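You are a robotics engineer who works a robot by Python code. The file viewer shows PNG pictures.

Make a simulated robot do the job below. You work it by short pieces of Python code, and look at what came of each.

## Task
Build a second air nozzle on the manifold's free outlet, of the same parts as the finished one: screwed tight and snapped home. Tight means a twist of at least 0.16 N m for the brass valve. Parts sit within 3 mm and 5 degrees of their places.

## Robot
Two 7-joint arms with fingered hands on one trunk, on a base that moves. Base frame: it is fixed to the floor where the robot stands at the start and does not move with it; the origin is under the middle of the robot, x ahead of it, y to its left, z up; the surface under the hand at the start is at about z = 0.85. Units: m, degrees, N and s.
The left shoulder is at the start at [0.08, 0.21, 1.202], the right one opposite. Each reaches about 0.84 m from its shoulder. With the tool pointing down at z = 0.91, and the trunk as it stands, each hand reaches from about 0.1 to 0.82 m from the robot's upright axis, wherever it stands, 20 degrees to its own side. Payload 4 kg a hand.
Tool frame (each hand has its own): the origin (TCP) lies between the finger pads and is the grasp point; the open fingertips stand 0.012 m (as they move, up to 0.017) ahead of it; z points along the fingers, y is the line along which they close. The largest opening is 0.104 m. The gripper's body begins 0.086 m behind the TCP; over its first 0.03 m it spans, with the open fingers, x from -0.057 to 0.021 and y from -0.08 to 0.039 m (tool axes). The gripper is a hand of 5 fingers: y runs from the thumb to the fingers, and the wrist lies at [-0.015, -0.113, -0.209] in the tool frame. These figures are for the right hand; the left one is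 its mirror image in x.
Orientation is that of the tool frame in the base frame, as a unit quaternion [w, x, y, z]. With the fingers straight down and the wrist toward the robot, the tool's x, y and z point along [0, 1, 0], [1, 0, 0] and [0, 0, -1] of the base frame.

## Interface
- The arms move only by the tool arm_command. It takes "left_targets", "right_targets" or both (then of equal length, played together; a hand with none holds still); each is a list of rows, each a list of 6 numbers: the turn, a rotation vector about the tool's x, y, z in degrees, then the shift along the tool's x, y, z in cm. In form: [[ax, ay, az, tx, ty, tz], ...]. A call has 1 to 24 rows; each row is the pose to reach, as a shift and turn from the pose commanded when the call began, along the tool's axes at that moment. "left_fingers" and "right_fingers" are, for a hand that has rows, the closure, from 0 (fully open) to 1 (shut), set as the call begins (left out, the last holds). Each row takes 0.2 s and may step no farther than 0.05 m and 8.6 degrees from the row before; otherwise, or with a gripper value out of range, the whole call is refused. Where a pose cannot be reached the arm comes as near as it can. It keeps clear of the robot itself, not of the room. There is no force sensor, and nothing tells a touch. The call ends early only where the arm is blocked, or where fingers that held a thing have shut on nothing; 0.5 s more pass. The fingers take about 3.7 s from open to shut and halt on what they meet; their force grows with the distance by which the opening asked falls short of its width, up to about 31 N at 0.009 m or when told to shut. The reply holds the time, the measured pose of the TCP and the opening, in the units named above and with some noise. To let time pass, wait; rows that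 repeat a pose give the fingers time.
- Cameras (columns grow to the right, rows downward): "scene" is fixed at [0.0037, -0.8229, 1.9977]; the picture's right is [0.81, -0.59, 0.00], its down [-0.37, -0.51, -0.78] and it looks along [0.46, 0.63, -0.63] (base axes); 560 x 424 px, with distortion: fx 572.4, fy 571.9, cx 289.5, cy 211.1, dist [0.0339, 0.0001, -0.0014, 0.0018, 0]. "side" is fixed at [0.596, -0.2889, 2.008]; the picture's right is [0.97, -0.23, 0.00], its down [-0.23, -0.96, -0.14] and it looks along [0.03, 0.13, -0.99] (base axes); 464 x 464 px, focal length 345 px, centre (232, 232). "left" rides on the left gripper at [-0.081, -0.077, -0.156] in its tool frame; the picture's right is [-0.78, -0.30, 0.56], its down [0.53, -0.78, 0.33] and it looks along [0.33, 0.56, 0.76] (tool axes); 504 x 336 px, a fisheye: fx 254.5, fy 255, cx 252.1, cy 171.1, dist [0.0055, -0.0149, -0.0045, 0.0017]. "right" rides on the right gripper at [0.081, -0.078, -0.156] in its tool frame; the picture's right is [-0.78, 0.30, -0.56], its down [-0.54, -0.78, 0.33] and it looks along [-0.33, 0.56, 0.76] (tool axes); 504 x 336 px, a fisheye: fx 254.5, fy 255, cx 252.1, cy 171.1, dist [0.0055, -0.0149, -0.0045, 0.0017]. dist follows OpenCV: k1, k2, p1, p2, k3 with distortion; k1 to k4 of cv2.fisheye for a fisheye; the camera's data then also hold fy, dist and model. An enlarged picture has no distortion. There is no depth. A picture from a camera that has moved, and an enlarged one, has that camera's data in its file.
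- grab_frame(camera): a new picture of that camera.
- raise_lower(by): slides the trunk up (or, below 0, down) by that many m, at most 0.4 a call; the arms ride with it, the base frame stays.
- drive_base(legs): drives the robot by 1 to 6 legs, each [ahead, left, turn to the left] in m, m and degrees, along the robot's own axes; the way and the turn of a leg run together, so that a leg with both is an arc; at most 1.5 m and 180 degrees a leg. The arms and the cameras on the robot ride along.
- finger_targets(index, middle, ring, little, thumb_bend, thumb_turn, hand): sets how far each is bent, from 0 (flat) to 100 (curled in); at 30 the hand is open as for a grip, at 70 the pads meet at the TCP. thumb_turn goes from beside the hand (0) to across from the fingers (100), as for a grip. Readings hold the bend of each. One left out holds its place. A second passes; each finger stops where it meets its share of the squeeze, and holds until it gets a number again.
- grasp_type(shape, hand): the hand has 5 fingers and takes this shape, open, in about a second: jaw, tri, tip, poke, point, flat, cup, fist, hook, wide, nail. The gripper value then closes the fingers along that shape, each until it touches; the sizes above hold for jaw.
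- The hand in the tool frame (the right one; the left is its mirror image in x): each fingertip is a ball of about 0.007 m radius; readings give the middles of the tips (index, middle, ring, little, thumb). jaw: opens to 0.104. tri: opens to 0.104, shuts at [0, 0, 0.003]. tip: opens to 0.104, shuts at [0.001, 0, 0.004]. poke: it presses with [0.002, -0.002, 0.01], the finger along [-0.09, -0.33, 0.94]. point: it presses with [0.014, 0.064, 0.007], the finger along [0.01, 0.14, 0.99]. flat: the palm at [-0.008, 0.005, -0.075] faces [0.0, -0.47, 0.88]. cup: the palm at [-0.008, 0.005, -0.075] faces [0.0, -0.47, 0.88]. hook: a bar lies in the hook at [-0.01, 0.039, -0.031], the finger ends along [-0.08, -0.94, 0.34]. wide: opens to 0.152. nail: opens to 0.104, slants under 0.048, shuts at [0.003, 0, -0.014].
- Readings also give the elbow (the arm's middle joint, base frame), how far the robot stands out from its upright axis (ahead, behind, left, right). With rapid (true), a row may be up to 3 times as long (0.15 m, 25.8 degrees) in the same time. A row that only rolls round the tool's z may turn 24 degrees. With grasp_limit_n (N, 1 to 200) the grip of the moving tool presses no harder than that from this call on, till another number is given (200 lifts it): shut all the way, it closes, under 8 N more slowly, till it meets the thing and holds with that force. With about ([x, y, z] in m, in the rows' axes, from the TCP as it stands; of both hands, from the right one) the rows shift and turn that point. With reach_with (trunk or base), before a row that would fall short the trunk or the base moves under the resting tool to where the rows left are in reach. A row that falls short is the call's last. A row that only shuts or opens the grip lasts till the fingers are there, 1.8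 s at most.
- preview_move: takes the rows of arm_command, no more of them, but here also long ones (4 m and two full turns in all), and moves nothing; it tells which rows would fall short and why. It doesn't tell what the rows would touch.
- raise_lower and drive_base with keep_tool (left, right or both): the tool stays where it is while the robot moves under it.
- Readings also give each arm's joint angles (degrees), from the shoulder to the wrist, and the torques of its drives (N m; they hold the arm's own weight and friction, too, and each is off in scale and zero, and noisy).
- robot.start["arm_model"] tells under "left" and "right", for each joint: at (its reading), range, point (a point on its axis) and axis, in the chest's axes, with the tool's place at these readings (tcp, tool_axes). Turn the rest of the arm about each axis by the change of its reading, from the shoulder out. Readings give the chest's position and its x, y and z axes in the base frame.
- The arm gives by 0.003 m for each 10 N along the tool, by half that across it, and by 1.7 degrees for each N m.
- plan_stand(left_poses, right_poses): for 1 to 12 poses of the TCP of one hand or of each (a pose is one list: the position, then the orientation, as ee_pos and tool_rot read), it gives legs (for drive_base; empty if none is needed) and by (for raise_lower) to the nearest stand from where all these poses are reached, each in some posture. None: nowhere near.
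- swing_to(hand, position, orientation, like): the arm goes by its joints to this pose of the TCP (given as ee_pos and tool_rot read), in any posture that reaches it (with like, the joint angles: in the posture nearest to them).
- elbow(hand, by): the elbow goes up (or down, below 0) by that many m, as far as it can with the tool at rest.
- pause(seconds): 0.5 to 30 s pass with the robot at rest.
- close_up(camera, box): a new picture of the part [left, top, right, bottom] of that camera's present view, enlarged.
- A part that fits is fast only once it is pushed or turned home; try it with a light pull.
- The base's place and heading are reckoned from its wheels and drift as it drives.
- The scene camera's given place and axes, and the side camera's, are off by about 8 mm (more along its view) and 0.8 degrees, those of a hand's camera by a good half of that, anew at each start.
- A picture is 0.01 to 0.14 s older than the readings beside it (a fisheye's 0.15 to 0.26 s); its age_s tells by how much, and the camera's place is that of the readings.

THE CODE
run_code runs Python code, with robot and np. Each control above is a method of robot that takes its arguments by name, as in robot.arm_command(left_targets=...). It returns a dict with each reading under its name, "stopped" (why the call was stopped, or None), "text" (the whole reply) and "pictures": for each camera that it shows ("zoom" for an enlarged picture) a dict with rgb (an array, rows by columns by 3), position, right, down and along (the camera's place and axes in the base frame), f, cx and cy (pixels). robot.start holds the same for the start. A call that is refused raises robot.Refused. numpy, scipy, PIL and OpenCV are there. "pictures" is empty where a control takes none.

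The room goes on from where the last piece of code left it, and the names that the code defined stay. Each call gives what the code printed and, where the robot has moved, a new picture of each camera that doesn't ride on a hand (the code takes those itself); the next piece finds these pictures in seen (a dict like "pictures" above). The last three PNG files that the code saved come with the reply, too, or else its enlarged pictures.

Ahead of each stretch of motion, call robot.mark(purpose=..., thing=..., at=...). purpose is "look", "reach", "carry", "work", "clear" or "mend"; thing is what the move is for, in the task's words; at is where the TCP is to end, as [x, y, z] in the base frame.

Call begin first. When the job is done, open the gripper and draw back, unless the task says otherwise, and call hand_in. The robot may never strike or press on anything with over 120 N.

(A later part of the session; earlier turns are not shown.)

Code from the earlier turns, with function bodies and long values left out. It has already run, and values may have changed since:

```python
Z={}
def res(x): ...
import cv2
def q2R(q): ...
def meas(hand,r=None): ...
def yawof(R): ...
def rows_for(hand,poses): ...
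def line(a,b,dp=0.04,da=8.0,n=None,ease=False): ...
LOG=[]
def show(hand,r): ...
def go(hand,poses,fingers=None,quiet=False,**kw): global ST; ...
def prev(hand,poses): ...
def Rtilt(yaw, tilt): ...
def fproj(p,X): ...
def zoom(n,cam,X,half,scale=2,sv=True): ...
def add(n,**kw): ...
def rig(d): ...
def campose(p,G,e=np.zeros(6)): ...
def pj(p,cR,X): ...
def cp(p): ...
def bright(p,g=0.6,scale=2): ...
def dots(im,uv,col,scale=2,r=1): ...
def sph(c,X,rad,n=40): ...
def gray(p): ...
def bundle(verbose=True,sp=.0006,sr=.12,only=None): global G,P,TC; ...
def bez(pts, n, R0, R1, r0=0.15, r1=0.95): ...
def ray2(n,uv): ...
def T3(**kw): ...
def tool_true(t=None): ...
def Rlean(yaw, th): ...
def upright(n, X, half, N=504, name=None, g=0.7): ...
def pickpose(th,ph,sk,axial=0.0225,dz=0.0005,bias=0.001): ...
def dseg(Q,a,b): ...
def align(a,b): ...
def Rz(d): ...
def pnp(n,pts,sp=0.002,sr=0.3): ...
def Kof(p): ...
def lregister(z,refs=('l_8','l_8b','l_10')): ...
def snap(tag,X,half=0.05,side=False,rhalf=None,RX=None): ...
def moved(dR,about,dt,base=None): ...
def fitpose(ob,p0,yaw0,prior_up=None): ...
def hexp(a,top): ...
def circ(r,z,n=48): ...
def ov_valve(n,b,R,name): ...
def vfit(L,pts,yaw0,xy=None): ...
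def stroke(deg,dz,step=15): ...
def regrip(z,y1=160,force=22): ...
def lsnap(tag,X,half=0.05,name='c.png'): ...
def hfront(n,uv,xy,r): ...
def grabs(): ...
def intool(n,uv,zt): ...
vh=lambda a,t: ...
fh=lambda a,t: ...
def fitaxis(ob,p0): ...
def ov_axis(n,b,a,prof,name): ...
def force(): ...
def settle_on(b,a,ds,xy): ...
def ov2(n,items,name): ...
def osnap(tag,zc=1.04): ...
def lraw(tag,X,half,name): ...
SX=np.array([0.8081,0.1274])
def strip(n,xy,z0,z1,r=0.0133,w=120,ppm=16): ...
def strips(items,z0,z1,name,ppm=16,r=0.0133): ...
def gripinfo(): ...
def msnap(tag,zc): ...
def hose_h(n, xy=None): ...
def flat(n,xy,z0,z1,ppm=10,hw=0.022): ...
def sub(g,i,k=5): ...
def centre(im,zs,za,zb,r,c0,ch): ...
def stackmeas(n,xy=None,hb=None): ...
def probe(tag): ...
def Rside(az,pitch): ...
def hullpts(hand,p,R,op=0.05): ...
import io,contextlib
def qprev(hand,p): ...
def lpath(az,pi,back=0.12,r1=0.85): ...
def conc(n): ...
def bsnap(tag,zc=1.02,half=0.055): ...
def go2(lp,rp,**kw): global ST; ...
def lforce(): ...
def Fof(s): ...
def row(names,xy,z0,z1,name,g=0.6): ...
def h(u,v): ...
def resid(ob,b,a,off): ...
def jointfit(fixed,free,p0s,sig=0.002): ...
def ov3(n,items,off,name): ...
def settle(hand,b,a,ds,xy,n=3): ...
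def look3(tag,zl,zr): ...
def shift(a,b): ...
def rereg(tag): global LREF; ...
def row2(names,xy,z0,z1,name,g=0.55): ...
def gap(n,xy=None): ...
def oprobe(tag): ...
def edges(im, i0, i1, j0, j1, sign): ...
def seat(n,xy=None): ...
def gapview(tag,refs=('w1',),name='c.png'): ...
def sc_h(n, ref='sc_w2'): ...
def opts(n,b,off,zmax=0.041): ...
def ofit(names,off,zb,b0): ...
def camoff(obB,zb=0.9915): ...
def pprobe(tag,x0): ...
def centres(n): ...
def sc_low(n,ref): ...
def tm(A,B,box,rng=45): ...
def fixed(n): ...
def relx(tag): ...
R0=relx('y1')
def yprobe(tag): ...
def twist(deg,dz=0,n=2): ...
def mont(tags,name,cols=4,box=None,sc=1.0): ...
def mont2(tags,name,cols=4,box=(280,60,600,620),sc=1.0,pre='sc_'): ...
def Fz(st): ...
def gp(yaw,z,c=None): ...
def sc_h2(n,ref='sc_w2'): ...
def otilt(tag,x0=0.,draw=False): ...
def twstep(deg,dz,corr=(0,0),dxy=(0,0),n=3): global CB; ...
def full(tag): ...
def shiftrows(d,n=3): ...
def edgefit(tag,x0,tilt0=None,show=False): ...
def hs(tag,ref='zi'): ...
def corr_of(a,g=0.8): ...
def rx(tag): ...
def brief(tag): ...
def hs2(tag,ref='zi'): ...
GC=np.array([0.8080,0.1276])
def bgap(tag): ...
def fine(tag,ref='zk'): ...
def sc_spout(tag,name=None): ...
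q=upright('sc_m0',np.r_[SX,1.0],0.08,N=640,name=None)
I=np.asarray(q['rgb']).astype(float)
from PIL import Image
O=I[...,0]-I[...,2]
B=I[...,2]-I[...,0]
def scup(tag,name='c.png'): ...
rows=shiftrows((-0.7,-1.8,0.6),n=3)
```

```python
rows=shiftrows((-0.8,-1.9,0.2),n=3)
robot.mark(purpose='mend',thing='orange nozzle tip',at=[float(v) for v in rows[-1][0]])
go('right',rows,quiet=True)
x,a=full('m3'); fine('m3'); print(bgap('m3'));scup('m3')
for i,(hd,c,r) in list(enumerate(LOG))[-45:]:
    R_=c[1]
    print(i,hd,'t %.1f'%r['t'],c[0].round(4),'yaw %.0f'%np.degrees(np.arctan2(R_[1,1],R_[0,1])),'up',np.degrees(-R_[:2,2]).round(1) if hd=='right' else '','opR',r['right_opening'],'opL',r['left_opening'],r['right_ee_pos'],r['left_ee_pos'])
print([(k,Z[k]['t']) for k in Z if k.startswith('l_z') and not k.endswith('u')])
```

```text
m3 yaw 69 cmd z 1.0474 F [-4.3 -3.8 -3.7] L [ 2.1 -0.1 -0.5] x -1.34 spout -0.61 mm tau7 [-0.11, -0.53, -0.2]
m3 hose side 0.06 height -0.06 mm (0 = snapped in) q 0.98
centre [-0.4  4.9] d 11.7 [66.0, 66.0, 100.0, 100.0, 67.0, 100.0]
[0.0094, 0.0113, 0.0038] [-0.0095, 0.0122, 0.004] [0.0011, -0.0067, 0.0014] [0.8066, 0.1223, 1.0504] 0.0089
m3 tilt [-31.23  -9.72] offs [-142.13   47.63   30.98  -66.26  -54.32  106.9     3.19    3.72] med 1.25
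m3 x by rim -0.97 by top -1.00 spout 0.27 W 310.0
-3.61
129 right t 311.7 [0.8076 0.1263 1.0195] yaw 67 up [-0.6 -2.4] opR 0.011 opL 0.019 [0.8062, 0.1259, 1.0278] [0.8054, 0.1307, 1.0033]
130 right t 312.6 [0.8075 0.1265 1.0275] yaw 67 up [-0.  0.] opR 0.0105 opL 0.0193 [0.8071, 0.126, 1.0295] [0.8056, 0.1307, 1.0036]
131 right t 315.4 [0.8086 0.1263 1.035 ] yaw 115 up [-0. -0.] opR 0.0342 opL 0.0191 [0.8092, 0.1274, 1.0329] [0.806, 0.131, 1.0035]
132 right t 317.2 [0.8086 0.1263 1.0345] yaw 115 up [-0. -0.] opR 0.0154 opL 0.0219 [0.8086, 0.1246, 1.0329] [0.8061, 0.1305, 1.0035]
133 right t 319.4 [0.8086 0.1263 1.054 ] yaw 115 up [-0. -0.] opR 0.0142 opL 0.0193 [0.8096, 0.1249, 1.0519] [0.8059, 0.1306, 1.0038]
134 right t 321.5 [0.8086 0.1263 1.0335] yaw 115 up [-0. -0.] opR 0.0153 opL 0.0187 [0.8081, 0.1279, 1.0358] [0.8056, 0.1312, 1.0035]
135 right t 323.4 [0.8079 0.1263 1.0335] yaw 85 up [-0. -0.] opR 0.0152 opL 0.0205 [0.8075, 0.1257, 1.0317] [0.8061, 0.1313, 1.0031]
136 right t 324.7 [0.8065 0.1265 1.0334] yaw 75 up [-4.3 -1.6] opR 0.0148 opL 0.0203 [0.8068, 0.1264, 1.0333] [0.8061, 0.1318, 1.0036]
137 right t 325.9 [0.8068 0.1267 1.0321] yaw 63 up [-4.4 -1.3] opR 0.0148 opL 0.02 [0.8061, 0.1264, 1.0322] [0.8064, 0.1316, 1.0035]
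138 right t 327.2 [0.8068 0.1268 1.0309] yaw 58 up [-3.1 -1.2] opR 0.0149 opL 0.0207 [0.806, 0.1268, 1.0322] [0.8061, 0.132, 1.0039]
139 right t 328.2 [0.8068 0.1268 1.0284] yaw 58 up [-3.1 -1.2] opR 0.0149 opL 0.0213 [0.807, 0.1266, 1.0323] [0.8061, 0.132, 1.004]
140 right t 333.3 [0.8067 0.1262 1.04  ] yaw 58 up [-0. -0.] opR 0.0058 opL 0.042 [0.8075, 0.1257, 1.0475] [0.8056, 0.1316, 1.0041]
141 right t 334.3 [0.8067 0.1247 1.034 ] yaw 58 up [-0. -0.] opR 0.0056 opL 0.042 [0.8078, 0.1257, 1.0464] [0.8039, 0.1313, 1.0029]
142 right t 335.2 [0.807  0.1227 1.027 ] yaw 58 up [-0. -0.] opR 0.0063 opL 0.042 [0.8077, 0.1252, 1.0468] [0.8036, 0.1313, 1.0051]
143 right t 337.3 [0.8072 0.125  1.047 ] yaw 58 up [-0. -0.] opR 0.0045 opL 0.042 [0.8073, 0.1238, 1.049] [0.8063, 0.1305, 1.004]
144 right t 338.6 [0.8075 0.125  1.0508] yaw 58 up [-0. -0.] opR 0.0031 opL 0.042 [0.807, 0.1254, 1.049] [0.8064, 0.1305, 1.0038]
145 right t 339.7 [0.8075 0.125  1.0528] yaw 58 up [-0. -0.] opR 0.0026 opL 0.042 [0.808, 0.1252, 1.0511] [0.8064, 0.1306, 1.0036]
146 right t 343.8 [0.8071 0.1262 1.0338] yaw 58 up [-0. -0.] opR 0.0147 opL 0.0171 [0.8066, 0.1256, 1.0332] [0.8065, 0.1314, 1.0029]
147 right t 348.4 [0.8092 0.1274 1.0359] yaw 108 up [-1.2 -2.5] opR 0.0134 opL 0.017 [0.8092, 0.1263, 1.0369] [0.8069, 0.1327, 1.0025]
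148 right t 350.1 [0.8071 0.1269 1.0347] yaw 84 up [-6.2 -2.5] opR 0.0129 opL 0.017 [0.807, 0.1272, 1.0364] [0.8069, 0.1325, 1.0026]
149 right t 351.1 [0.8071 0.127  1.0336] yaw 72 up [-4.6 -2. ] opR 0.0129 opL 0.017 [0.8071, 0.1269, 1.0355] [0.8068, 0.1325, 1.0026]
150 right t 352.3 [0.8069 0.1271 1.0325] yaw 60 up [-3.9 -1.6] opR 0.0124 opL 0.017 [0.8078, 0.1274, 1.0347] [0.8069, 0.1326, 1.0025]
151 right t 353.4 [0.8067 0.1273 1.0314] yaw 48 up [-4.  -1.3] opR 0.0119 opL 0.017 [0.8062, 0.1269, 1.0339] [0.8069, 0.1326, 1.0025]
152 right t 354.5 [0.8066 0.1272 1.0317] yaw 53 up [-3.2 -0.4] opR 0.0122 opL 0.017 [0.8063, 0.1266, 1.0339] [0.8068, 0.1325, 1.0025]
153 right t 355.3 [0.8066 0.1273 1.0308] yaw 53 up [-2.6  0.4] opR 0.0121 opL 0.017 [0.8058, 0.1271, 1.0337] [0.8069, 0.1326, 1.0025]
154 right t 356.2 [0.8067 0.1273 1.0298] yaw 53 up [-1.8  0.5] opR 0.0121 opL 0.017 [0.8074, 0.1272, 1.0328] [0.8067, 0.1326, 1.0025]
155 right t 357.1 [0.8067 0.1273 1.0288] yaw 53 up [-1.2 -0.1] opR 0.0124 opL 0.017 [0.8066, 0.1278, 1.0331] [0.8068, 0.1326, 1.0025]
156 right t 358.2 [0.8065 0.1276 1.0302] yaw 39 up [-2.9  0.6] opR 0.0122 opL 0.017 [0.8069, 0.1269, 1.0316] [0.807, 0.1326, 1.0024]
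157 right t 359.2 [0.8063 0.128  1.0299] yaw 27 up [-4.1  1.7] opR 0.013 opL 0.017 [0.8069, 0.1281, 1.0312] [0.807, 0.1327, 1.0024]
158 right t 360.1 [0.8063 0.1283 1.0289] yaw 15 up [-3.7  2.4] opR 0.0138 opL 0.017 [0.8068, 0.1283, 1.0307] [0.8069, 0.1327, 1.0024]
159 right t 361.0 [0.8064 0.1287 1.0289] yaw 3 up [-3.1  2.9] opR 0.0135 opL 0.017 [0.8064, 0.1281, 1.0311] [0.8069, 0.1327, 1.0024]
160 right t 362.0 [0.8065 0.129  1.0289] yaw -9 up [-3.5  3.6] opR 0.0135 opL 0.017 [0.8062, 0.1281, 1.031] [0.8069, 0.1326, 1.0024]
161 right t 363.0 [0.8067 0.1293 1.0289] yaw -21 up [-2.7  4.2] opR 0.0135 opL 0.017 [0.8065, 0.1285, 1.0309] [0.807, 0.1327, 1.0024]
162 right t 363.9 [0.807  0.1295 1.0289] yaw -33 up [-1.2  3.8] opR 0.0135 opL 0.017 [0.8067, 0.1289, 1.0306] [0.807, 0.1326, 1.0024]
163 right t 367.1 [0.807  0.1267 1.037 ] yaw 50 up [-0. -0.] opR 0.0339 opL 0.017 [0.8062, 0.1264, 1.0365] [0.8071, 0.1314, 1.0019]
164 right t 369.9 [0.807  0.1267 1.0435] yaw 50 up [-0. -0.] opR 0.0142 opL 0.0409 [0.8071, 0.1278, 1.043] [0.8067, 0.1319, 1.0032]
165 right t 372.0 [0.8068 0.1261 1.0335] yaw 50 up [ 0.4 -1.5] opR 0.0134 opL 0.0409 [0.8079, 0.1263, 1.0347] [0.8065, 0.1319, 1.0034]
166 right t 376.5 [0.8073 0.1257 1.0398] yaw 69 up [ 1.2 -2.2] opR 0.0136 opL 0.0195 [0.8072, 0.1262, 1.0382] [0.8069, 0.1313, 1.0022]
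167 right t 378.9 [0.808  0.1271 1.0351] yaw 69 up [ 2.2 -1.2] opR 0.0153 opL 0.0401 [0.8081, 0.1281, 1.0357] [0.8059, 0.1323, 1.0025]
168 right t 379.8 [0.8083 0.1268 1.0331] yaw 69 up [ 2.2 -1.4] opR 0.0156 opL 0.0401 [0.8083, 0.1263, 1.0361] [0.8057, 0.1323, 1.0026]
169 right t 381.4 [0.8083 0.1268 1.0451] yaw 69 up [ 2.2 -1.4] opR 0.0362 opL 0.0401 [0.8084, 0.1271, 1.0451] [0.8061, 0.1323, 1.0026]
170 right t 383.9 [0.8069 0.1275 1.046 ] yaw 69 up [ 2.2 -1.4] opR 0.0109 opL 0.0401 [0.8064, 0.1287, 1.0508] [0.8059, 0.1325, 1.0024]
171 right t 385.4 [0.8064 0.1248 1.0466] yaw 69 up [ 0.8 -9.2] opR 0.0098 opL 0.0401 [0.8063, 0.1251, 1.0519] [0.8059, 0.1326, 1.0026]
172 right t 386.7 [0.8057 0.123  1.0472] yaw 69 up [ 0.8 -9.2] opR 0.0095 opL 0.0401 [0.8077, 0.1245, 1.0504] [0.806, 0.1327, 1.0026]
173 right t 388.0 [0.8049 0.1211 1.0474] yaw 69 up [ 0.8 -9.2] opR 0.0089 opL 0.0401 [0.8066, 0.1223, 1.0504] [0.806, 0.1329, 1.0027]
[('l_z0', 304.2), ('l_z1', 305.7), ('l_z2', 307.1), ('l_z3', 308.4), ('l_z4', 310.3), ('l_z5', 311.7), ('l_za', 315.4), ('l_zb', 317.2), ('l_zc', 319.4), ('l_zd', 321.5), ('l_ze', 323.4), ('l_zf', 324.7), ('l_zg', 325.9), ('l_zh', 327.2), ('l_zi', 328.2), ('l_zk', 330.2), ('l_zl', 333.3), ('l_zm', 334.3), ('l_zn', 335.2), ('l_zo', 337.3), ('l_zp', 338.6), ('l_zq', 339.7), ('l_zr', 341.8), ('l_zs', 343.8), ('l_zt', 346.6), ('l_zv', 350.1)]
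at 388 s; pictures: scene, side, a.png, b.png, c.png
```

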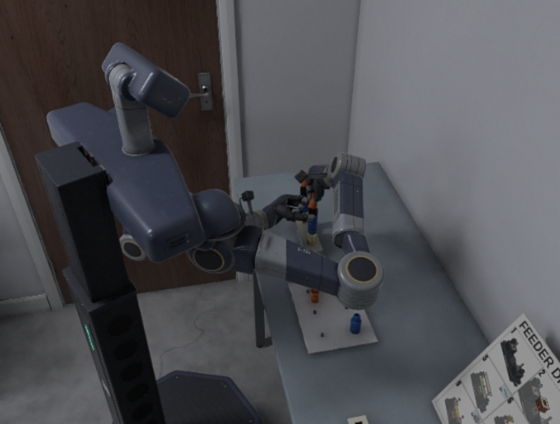

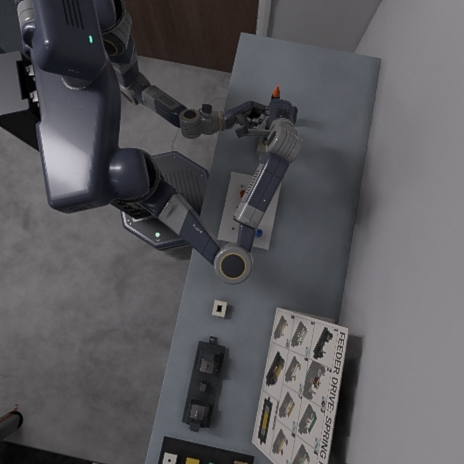

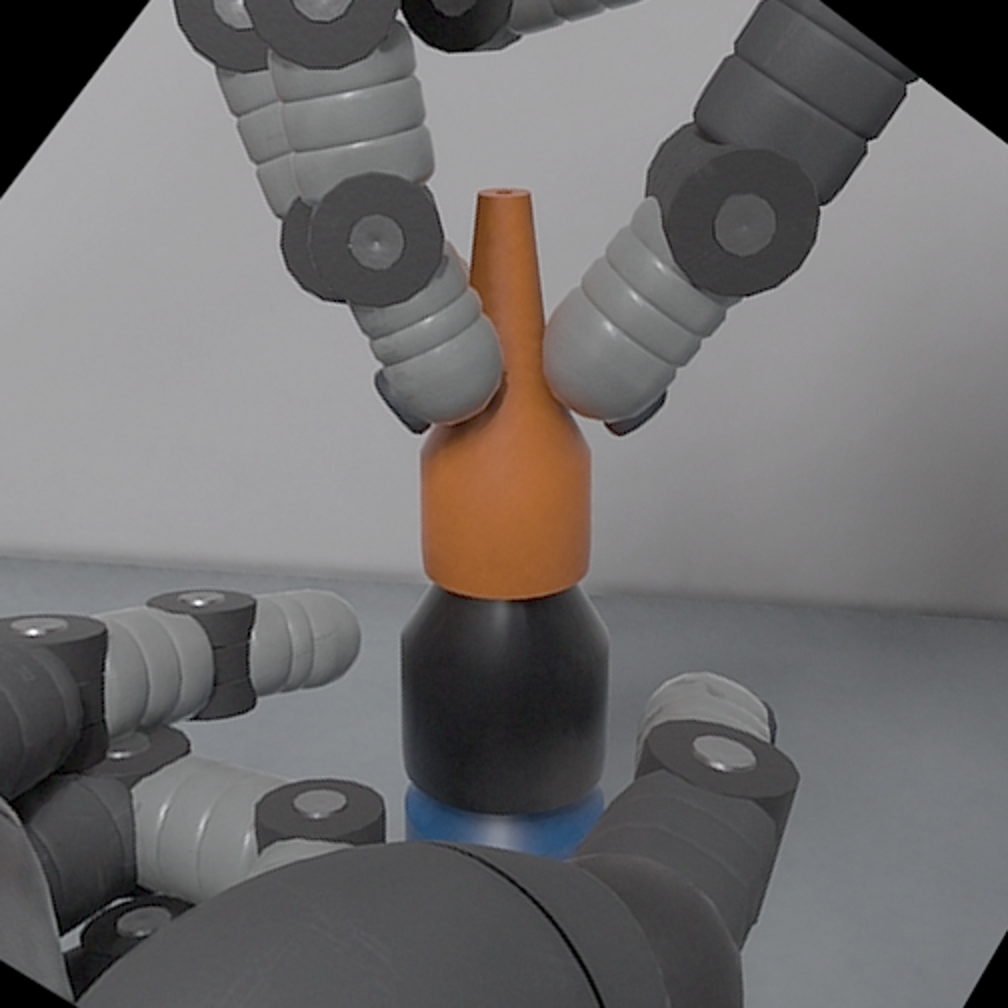

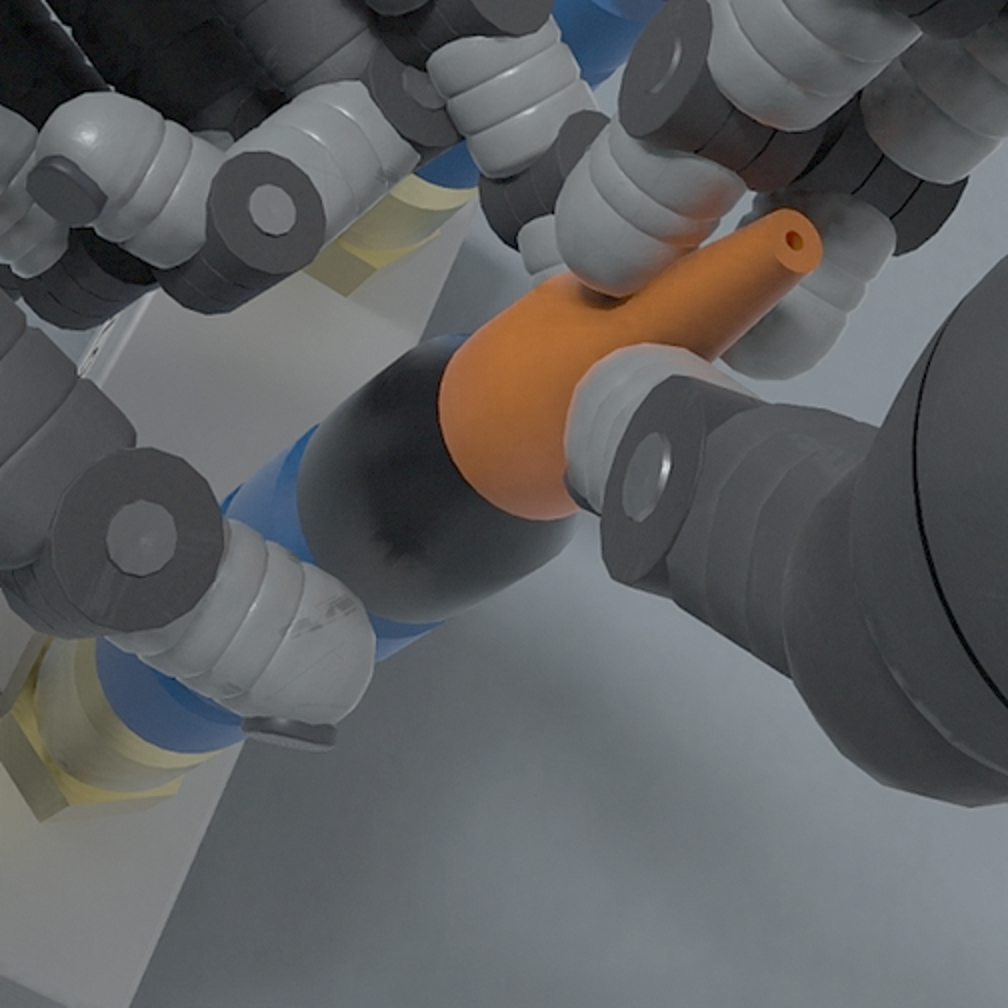

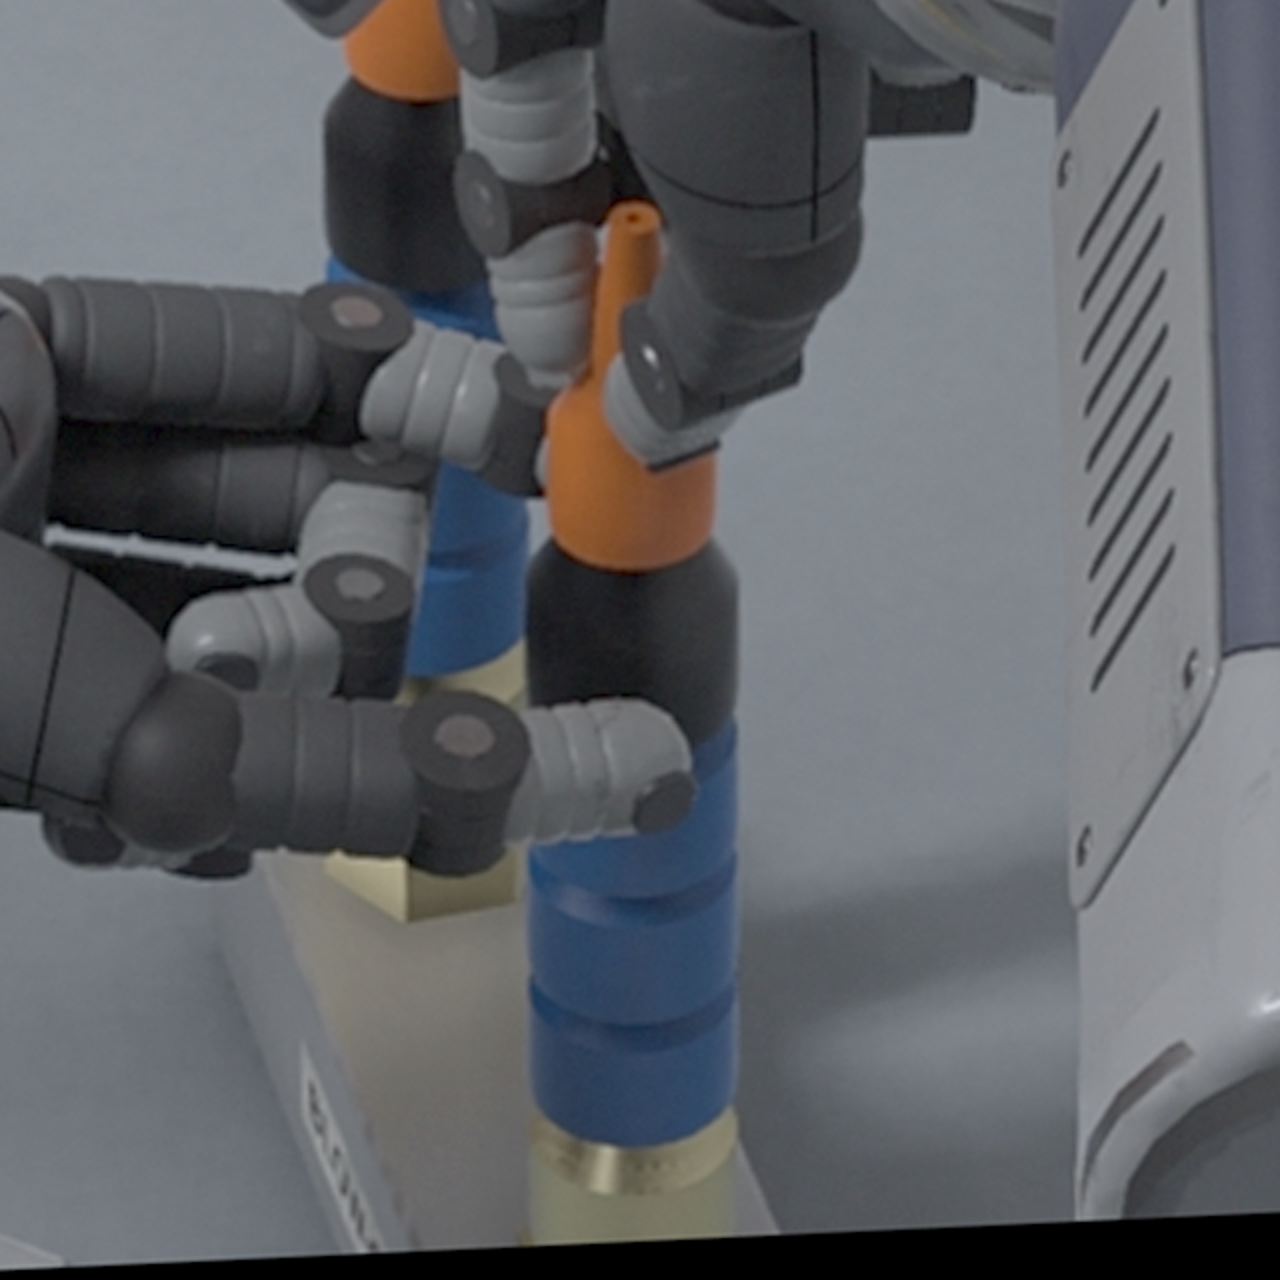

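```python
tags=sorted([(Z[k]['t'],k[2:]) for k in Z if k.startswith('l_') and not (k.endswith('u') and k[:-1] in Z) and 't' in Z[k]])
byT={round(r['t'],1):(c,r) for hd,c,r in LOG}
for t,tag in tags:
    if t<270 or 'sc_'+tag not in Z: continue
    buf=io.StringIO()
    with contextlib.redirect_stdout(io.StringIO()):
        try: r=relx(tag);x=-1.1+(r[0]-R0[0])/3.55;sp=(r[1]-R0[1])/4.3
        except Exception: x=sp=np.nan
        try: H=hs2(tag)
        except Exception: H=None
        try: xr=rx(tag)
        except Exception: xr=None
    with contextlib.redirect_stdout(buf):
        try: fine(tag)
        except Exception: pass
    c=Z['l_'+tag]['rcmd'];s=byT.get(round(t,1))
    print(t,tag,'z %.4f yaw %.0f'%(c[0][2],yawof(c[1])),'F',(Fof(s[1]).round(1),s[1]['right_opening'],s[1]['left_opening']) if s else None,'x %.2f'%x,xr,'sp %.1f'%sp,'hose',H,buf.getvalue().strip()[len(tag):])
```

```text
), np.float64(-0.75), 0.96)  x by rim 1.51 by top 1.56 spout -0.37 W 310.1
325.9 zg z 1.0321 yaw 63 F (array([-1.2,  0.6, -3.1]), 0.0148, 0.02) x 0.57 -2.2 sp -0.7 hose (np.float64(0.36), np.float64(-1.08), 0.96)  x by rim 1.09 by top 1.40 spout 0.22 W 308.1
327.2 zh z 1.0309 yaw 58 F (array([-1.1, -0.2, -4.4]), 0.0149, 0.0207) x 0.06 -2.65 sp -0.8 hose (np.float64(0.0), np.float64(-0.0), 0.99)  x by rim 0.22 by top 1.69 spout 0.41 W 300.6
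328.2 zi z 1.0284 yaw 58 F (array([-0.9,  0.7, -7.9]), 0.0149, 0.0213) x -0.98 -6.75 sp -0.5 hose (np.float64(0.0), np.float64(-0.0), 1.0)  x by rim -1.41 by top 1.58 spout 1.12 W 293.4
330.2 zk z 1.0490 yaw 58 F None x -1.37 -1.15 sp -0.2 hose (np.float64(0.09), np.float64(0.11), 0.91)  x by rim -1.10 by top -1.10 spout 0.70 W 310.1
333.3 zl z 1.0400 yaw 58 F (array([ -0.6,   0.9, -15.9]), 0.0058, 0.042) x -2.08 -1.0 sp -3.4 hose (np.float64(0.09), np.float64(0.22), 0.89)  x by rim -1.50 by top -1.50 spout -2.63 W 308.2
334.3 zm z 1.0340 yaw 58 F (array([ -2.4,  -0.3, -25.4]), 0.0056, 0.042) x -2.14 -1.7 sp -3.1 hose (np.float64(0.0), np.float64(0.11), 0.89)  x by rim -1.57 by top -1.59 spout -2.32 W 307.8
335.2 zn z 1.0270 yaw 58 F (array([ -2.4,  -0.8, -37.3]), 0.0063, 0.042) x -2.58 -1.85 sp -3.2 hose (np.float64(0.0), np.float64(0.11), 0.89)  x by rim -1.75 by top -1.81 spout -2.32 W 305.6
337.3 zo z 1.0470 yaw 58 F (array([-2.4, -0.9, -1.7]), 0.0045, 0.042) x -2.01 -1.65 sp -3.1 hose (np.float64(0.0), np.float64(-0.0), 0.91)  x by rim -1.60 by top -1.57 spout -2.42 W 309.9
338.6 zp z 1.0508 yaw 58 F (array([-1.3, -1.2,  4.2]), 0.0031, 0.042) x -1.57 -1.6 sp -2.3 hose (np.float64(0.18), np.float64(0.11), 0.9)  x by rim -1.23 by top -1.37 spout -1.51 W 309.9
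339.7 zq z 1.0528 yaw 58 F (array([-1.4, -1.7,  3.2]), 0.0026, 0.042) x -1.40 -1.35 sp -1.8 hose (np.float64(0.18), np.float64(0.11), 0.89)  x by rim -1.03 by top -1.13 spout -0.96 W 309.8
341.8 zr z 1.0345 yaw 58 F None x -1.53 -2.35 sp -1.8 hose (np.float64(-0.09), np.float64(-0.0), 0.94)  x by rim -2.17 by top 1.75 spout -0.18 W 289.0
343.8 zs z 1.0338 yaw 58 F (array([-2.3, -3. ,  4.7]), 0.0147, 0.0171) x -1.47 -1.7 sp -1.7 hose (np.float64(0.0), np.float64(-0.22), 0.95)  x by rim -2.22 by top 1.79 spout -0.27 W 288.4
346.6 zt z 1.0460 yaw 108 F None x 13.91 10.3 sp 0.3 hose (np.float64(-0.09), np.float64(-0.0), 0.91)  x by rim 0.19 by top 6.30 spout -3.00 W 288.0
348.4 zu z 1.0359 yaw 108 F (array([-1.2, -2.2,  0.2]), 0.0134, 0.017) x 6.08 5.2 sp -2.1 hose (np.float64(-0.09), np.float64(-0.0), 0.92)  x by rim 1.96 by top 6.07 spout -1.09 W 288.3
350.1 zv z 1.0347 yaw 84 F (array([-1.8, -1.7, -0.7]), 0.0129, 0.017) x 3.40 -0.9 sp -0.5 hose (np.float64(-0.09), np.float64(-0.0), 0.93)  x by rim 3.97 by top 4.39 spout 0.56 W 309.5
351.1 A1 z 1.0336 yaw 72 F (array([-1.3, -0.7, -3.8]), 0.0129, 0.017) x 2.94 -0.4 sp -0.7 hose (np.float64(-0.09), np.float64(-0.0), 0.92)  x by rim 3.59 by top 3.88 spout 0.19 W 309.9
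352.3 A2 z 1.0325 yaw 60 F (array([-0.4, -1.3, -4. ]), 0.0124, 0.017) x 2.51 1.55 sp -0.7 hose (np.float64(-0.09), np.float64(-0.11), 0.93)  x by rim 3.19 by top 3.22 spout 0.20 W 310.3
353.4 A3 z 1.0314 yaw 48 F (array([ 0.4, -0.3, -4.7]), 0.0119, 0.017) x 0.99 2.75 sp 0.4 hose (np.float64(-0.09), np.float64(-0.11), 0.93)  x by rim 1.22 by top 1.33 spout 1.34 W 310.1
354.5 A4 z 1.0317 yaw 53 F (array([-2.2, -2. , -3.3]), 0.0122, 0.017) x 0.92 0.65 sp 0.2 hose (np.float64(-0.09), np.float64(-0.11), 0.91)  x by rim 1.15 by top 1.32 spout 1.11 W 310.2
355.3 A5 z 1.0308 yaw 53 F (array([-1.5, -1.1, -4.2]), 0.0121, 0.017) x 0.72 -1.4 sp -0.5 hose (np.float64(-0.09), np.float64(-0.0), 0.92)  x by rim 1.03 by top 1.26 spout 0.41 W 310.1
356.2 A6 z 1.0298 yaw 53 F (array([-2.1, -1.9, -5.8]), 0.0121, 0.017) x 0.53 -2.5 sp -1.3 hose (np.float64(-0.09), np.float64(-0.11), 0.93)  x by rim 0.86 by top 1.12 spout -0.55 W 310.2
357.1 A7 z 1.0288 yaw 53 F (array([-0.6, -1.6, -6.4]), 0.0124, 0.017) x 0.42 -1.85 sp -1.4 hose (np.float64(-0.09), np.float64(-0.0), 0.92)  x by rim 0.84 by top 0.71 spout -0.62 W 309.8
358.2 B1 z 1.0302 yaw 39 F (array([ 1.9, -1.3, -5.5]), 0.0122, 0.017) x 0.05 -0.1 sp -1.1 hose (np.float64(-0.09), np.float64(-0.0), 0.93)  x by rim 0.52 by top 0.34 spout -0.22 W 309.4
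359.2 B2 z 1.0299 yaw 27 F (array([ 1.4, -1.8, -3. ]), 0.013, 0.017) x -0.97 -1.5 sp -1.0 hose (np.float64(-0.09), np.float64(0.43), 0.84)  x by rim -2.05 by top 0.10 spout 0.31 W 297.9
360.1 B3 z 1.0289 yaw 15 F (array([ 3.2, -1.7, -4.3]), 0.0138, 0.017) x -1.53 -0.85 sp -1.8 hose (np.float64(-1.78), np.float64(5.91), 0.0)  x by rim -36.74 by top -31.38 spout -0.65 W 292.5
361.0 B4 z 1.0289 yaw 3 F (array([ 3. , -1.9, -4.5]), 0.0135, 0.017) x -2.20 -1.7 sp -2.6 hose (np.float64(-1.78), np.float64(5.91), 0.0)  x by rim -1.55 by top 1.51 spout -2.68 W 291.8
362.0 B5 z 1.0289 yaw -9 F (array([ 1.6, -3.2, -2. ]), 0.0135, 0.017) x -3.25 -1.4 sp -9.3 hose (np.float64(-1.78), np.float64(5.91), 0.0)  x by rim -8.30 by top -36.27 spout -8.23 W 277.7
363.0 B6 z 1.0289 yaw -21 F (array([ 2.5, -2.8, -1.4]), 0.0135, 0.017) x -2.43 -1.2 sp 8.2 hose (np.float64(-1.78), np.float64(5.91), 0.0)  x by rim -18.55 by top -45.91 spout 1.43 W 237.3
363.9 B7 z 1.0289 yaw -33 F (array([ 1.5, -3.1, -0.8]), 0.0135, 0.017) x 0.49 -0.3 sp -0.9 hose (np.float64(0.0), np.float64(-0.0), 0.92)  x by rim -3.30 by top -1.04 spout -7.78 W 293.2
367.1 C1 z 1.0370 yaw 50 F (array([-1.4, -1.6,  2.3]), 0.0339, 0.017) x -1.62 -0.7 sp -1.2 hose (np.float64(-0.44), np.float64(-0.43), 0.91)  x by rim -2.43 by top 1.23 spout 0.34 W 291.2
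369.9 C2 z 1.0435 yaw 50 F (array([-1.3, -1.4,  2. ]), 0.0142, 0.0409) x -0.89 -1.1 sp -1.9 hose (np.float64(0.53), np.float64(-3.98), 0.75)  x by rim -0.85 by top -0.62 spout -1.21 W 314.5
372.0 C3 z 1.0335 yaw 50 F (array([ 0.3,  0.3, -3.5]), 0.0134, 0.0409) x -1.57 -0.7 sp -1.6 hose (np.float64(-0.09), np.float64(-1.4), 0.92)  x by rim -1.13 by top -1.31 spout -0.85 W 311.6
376.5 D1 z 1.0398 yaw 69 F (array([-4. , -1.7,  7. ]), 0.0136, 0.0195) x -0.17 -4.5 sp -1.0 hose (np.float64(0.0), np.float64(-1.08), 0.96)  x by rim -0.48 by top 0.61 spout 0.01 W 306.0
377.8 D2 z 1.0375 yaw 69 F None x 0.17 -3.05 sp 1.8 hose (np.float64(0.09), np.float64(-0.97), 0.91)  x by rim -0.10 by top -0.23 spout 2.48 W 312.1
378.9 D3 z 1.0351 yaw 69 F (array([-2.7, -1.3, -0. ]), 0.0153, 0.0401) x -0.24 -0.75 sp -1.0 hose (np.float64(-0.09), np.float64(-0.86), 0.91)  x by rim 0.01 by top -0.19 spout -0.17 W 311.1
379.8 D4 z 1.0331 yaw 69 F (array([-2.3, -1.3, -4.9]), 0.0156, 0.0401) x -0.74 -0.7 sp -1.5 hose (np.float64(0.09), np.float64(0.11), 0.91)  x by rim -0.37 by top -0.53 spout -0.59 W 310.4
379.8 D5 z 1.0331 yaw 69 F (array([-2.3, -1.3, -4.9]), 0.0156, 0.0401) x -0.77 -0.75 sp -1.4 hose (np.float64(0.09), np.float64(0.11), 0.91)  x by rim -0.36 by top -0.52 spout -0.59 W 310.4
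381.4 E1 z 1.0451 yaw 69 F (array([-1.8, -0.7,  2.7]), 0.0362, 0.0401) x -0.64 -1.0 sp -1.0 hose (np.float64(0.09), np.float64(0.11), 0.92)  x by rim -0.40 by top -0.47 spout -0.13 W 310.9
383.9 E2 z 1.0460 yaw 69 F (array([-4.9, -1.7, -7.2]), 0.0109, 0.0401) x -1.60 -1.55 sp -6.0 hose (np.float64(0.09), np.float64(-0.0), 0.92)  x by rim -0.95 by top -1.13 spout -5.61 W 310.2
383.9 m0 z 1.0460 yaw 69 F (array([-4.9, -1.7, -7.2]), 0.0109, 0.0401) x -1.71 -1.6 sp -6.0 hose (np.float64(0.0), np.float64(0.11), 0.92)  x by rim -1.00 by top -1.10 spout -5.58 W 310.3
385.4 m1 z 1.0466 yaw 69 F (array([-4.5, -2. , -6. ]), 0.0098, 0.0401) x -1.53 -1.15 sp -3.7 hose (np.float64(0.09), np.float64(-0.0), 0.92)  x by rim -0.94 by top -1.13 spout -3.12 W 309.7
386.7 m2 z 1.0472 yaw 69 F (array([-4.1, -2.7, -3.4]), 0.0095, 0.0401) x -1.37 0.65 sp -2.5 hose (np.float64(0.09), np.float64(-0.11), 0.92)  x by rim -0.97 by top -1.05 spout -1.86 W 309.8
388.0 m3 z 1.0474 yaw 69 F (array([-4.3, -3.8, -3.7]), 0.0089, 0.0401) x -1.34 -0.95 sp -0.6 hose (np.float64(0.09), np.float64(-0.11), 0.92)  x by rim -0.97 by top -1.00 spout 0.27 W 310.0
at 388 s; pictures: none, as the robot has not moved
```

```python
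for t,tag in tags:
    if t<230 or t>326 or 'sc_'+tag not in Z: continue
    with contextlib.redirect_stdout(io.StringIO()):
        try: r=relx(tag);x=-1.1+(r[0]-R0[0])/3.55;sp=(r[1]-R0[1])/4.3
        except Exception: x=sp=np.nan
        try: H='%.2f %.2f q%.2f'%hs2(tag)
        except Exception: H=None
    c=Z['l_'+tag]['rcmd'];s=byT.get(round(t,1))
    print(t,tag,'z %.4f yaw %.0f'%(c[0][2],yawof(c[1])),'F',*((Fof(s[1]).round(1),s[1]['right_opening'],s[1]['left_opening']) if s else (None,)),'x %.2f'%x,'sp %.1f'%sp,'hose',H)
```

```text
241.0 s5 z 1.0421 yaw 45 F None x 1.17 sp -0.1 hose 0.80 5.91 q0.11
242.3 t0 z 1.0379 yaw 45 F None x 1.27 sp 2.0 hose 1.24 5.81 q0.24
243.7 t1 z 1.0579 yaw 45 F None x 0.51 sp 1.6 hose -1.78 5.91 q0.00
246.8 t4 z 1.0809 yaw 45 F [ 0.2 -0.3 -0.2] 0.0134 0.0195 x 0.63 sp 2.5 hose 0.27 -0.54 q0.82
248.3 t5 z 1.0719 yaw 45 F None x -7.15 sp 5.7 hose 0.44 5.91 q0.36
249.5 t6 z 1.0719 yaw 45 F [-0.  -0.6  0.5] 0.0136 0.0221 x -7.27 sp 2.4 hose 0.44 5.91 q0.36
251.0 t7 z 1.0719 yaw 45 F [ 0.8 -0.  -0.8] 0.0136 0.0229 x 4.65 sp -2.5 hose 0.27 5.91 q0.46
252.3 t8 z 1.0719 yaw 45 F [ 0.2 -0.5 -0.1] 0.0144 0.0464 x 4.47 sp 0.9 hose 0.62 3.76 q0.24
257.5 u1 z 1.0499 yaw 45 F None x nan sp nan hose 0.18 5.91 q0.49
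271.3 w1 z 1.0325 yaw 45 F None x -1.55 sp -0.6 hose 0.09 -0.65 q0.90
273.2 w2 z 1.0325 yaw 45 F None x -1.53 sp 0.1 hose 0.00 -0.75 q0.96
275.0 w3 z 1.0495 yaw 45 F None x 17.65 sp -1.9 hose -0.09 -0.43 q0.95
276.3 w4 z 1.0260 yaw 45 F [-1.4 -1.  -6.7] 0.0145 0.0194 x 0.36 sp -2.5 hose -0.09 -0.86 q0.96
277.7 w5 z 1.0457 yaw 45 F None x 15.49 sp -4.4 hose -0.09 0.11 q0.97
279.4 w6 z 1.0291 yaw 45 F [-3.  -2.1 -7.5] 0.015 0.0214 x 4.24 sp -0.4 hose 0.00 -0.11 q0.98
280.2 w7 z 1.0271 yaw 45 F [-1.8 -1.2 -8.6] 0.0154 0.0214 x 3.37 sp -0.1 hose 0.00 -0.11 q0.98
281.3 w8 z 1.0313 yaw 45 F [-1.  -1.1  1.7] 0.0358 0.0214 x 3.15 sp 0.0 hose 0.00 -0.11 q0.98
284.5 w9 z 1.0960 yaw 45 F None x 3.17 sp -0.1 hose 0.09 1.40 q0.73
285.7 x1 z 1.0876 yaw 45 F [ 0.5 -0.2 -0.5] 0.0001 0.0203 x 3.08 sp -0.2 hose 0.00 -0.11 q0.98
287.0 x2 z 1.0771 yaw 45 F [-1.5 -1.9 -4.3] 0.0001 0.0204 x 2.68 sp 0.5 hose -0.09 -0.11 q0.98
288.3 x3 z 1.0731 yaw 45 F [ -0.5  -0.9 -10.5] 0.0001 0.0203 x 2.26 sp 0.9 hose 0.00 -0.11 q0.98
289.4 x4 z 1.0734 yaw 45 F [-1.6 -1.2 -6. ] 0.0001 0.0203 x 0.14 sp -5.8 hose 0.00 -0.11 q0.98
290.8 x5 z 1.0750 yaw 45 F [-0.9 -1.  -2.9] 0.0001 0.0203 x -1.05 sp -1.7 hose 0.00 -0.11 q0.98
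292.8 y0 z 1.0940 yaw 45 F None x -1.19 sp 0.7 hose 0.18 5.91 q0.80
300.0 y1 z 1.0352 yaw 45 F [ 0.1  0.2 -0.9] 0.025 0.0195 x -1.10 sp 0.0 hose 0.18 -1.18 q0.97
302.6 y2 z 1.0412 yaw 45 F [-1.2 -1.5  7.3] 0.0133 0.0207 x -0.90 sp -0.4 hose 0.18 2.26 q0.97
303.4 y3 z 1.0412 yaw 56 F [-1.6 -1.4  7. ] 0.0125 0.0199 x -0.98 sp -0.4 hose 0.27 2.26 q0.96
304.2 y4 z 1.0412 yaw 67 F [-2.1 -0.9  7.3] 0.012 0.0202 x -0.04 sp -1.1 hose 0.18 2.37 q0.96
304.2 z0 z 1.0412 yaw 67 F [-2.1 -0.9  7.3] 0.012 0.0202 x -0.19 sp -1.1 hose 0.18 2.37 q0.96
305.7 z1 z 1.0346 yaw 67 F [-0.4 -0.4  0.9] 0.0117 0.0188 x -0.19 sp -0.9 hose 0.00 -1.18 q0.97
307.1 z2 z 1.0307 yaw 67 F [ 0.5 -1.1 -4.7] 0.0118 0.0224 x -0.67 sp -1.7 hose 0.09 -0.00 q0.99
308.4 z3 z 1.0282 yaw 67 F [ 0.5 -1.5 -7.8] 0.0118 0.0215 x -1.01 sp -1.7 hose 0.09 -0.11 q0.99
310.3 z4 z 1.0240 yaw 67 F [  1.1   1.1 -13.9] 0.011 0.019 x -1.67 sp -2.6 hose 0.09 -0.00 q0.98
311.7 z5 z 1.0195 yaw 67 F [  1.8   1.9 -18. ] 0.011 0.019 x -1.80 sp -0.9 hose 0.09 -0.00 q0.98
315.4 za z 1.0350 yaw 115 F [-2.8 -2.   6.2] 0.0342 0.0191 x -1.36 sp -1.1 hose 0.09 -0.00 q0.97
317.2 zb z 1.0345 yaw 115 F [-2.2 -2.1  6.6] 0.0154 0.0219 x -0.29 sp -0.6 hose 0.18 -0.22 q0.98
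319.4 zc z 1.0540 yaw 115 F [-2.7 -1.5  5.6] 0.0142 0.0193 x 13.56 sp -1.6 hose 0.18 0.32 q0.96
321.5 zd z 1.0335 yaw 115 F [-2.5 -1.6 -2.7] 0.0153 0.0187 x 5.46 sp -1.4 hose 0.09 -0.11 q0.97
323.4 ze z 1.0335 yaw 85 F [-1.1 -0.2 -0. ] 0.0152 0.0205 x 2.47 sp -3.2 hose 0.62 -0.86 q0.96
324.7 zf z 1.0334 yaw 75 F [-2.8 -1.1  1. ] 0.0148 0.0203 x 1.14 sp -1.1 hose 0.18 -0.75 q0.96
325.9 zg z 1.0321 yaw 63 F [-1.2  0.6 -3.1] 0.0148 0.02 x 0.57 sp -0.7 hose 0.36 -1.08 q0.96
at 388 s; pictures: none, as the robot has not moved
```

```python
ims=[]
for tag in ('z5','zi','zk','zl','zn','E1','m3'):
    q=upright('sc_'+tag,np.r_[SX,1.0],0.08,N=640,name=None);I=np.asarray(q['rgb']).astype(float)
    J=cv2.resize((255*(I/255)**0.6).astype('uint8')[60:380,250:380],None,fx=2,fy=2,interpolation=cv2.INTER_CUBIC)
    J[::4,int((315.7-250+0.5)*2)]=[0,255,0];cv2.putText(J,tag,(5,25),0,0.8,(255,255,0),2);ims.append(J)
Image.fromarray(np.hstack(ims)).save('a.png')
```

```text
at 388 s; pictures: a.png
```

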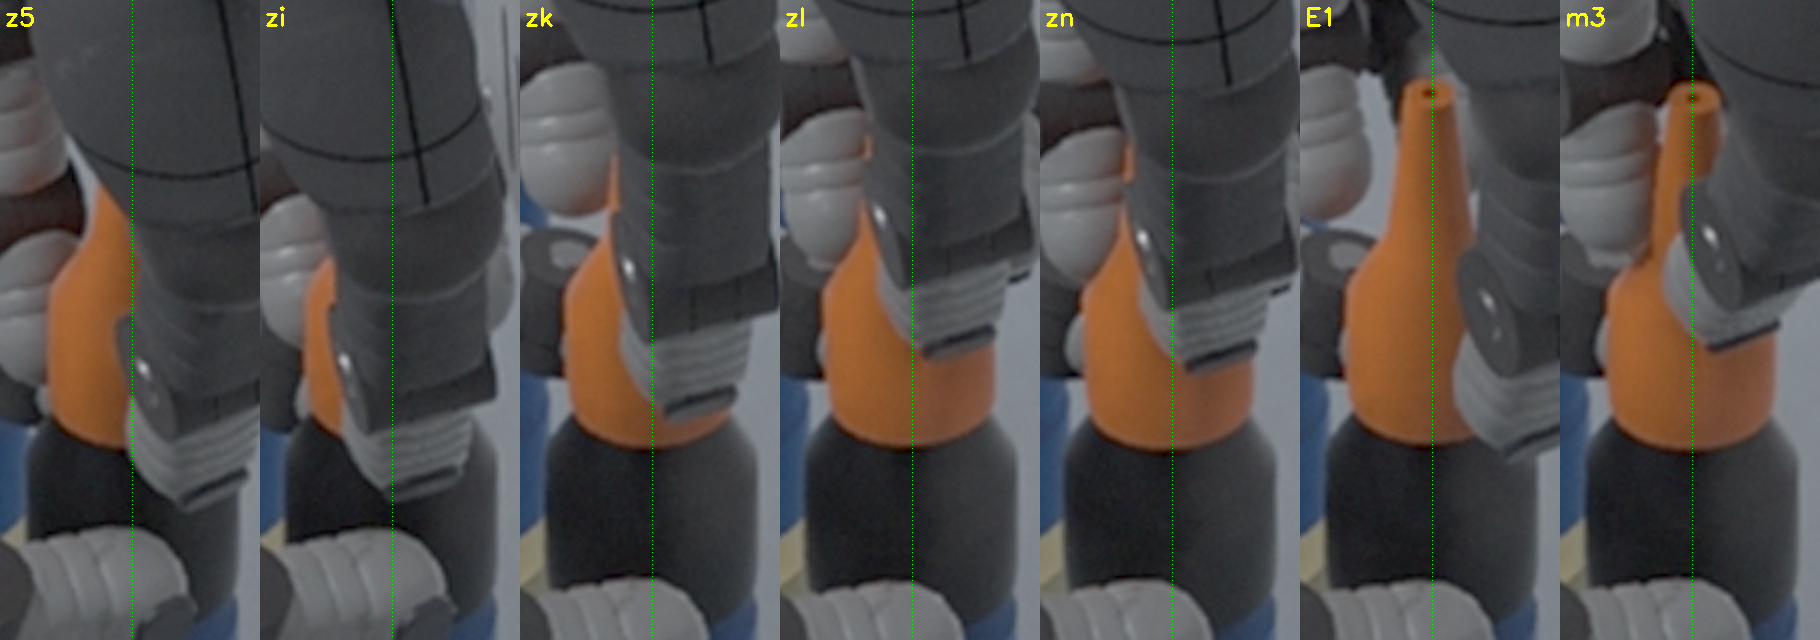

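```python
rows=shiftrows((0.5,-0.8,-6.0),n=4)
robot.mark(purpose='work',thing='orange nozzle tip',at=[float(v) for v in rows[-1][0]])
go('right',rows,quiet=True)
x,a=full('F1'); fine('F1'); print(bgap('F1'));scup('F1')
```

```text
F1 yaw 69 cmd z 1.0414 F [ -4.9  -3.8 -12.1] L [ 2.5 -0.3 -0.5] x -1.17 spout -0.77 mm tau7 [-0.67, -1.67, -0.27]
F1 hose side 0.05 height -0.01 mm (0 = snapped in) q 0.98
centre [-0.4  5.1] d 11.5 [67.0, 66.0, 100.0, 100.0, 67.0, 100.0]
[0.0094, 0.0113, 0.0038] [-0.0095, 0.0122, 0.004] [-0.0002, -0.0064, -0.0002] [0.8072, 0.1227, 1.0488] 0.0098
F1 tilt [-32.73 -15.17] offs [-140.8    53.8    33.57  -78.29  -60.79  127.19   -0.     -2.87] med 0.00
F1 x by rim -0.90 by top -1.05 spout 0.13 W 309.2
-2.93
at 389 s; pictures: scene, side, a.png, b.png, c.png
```

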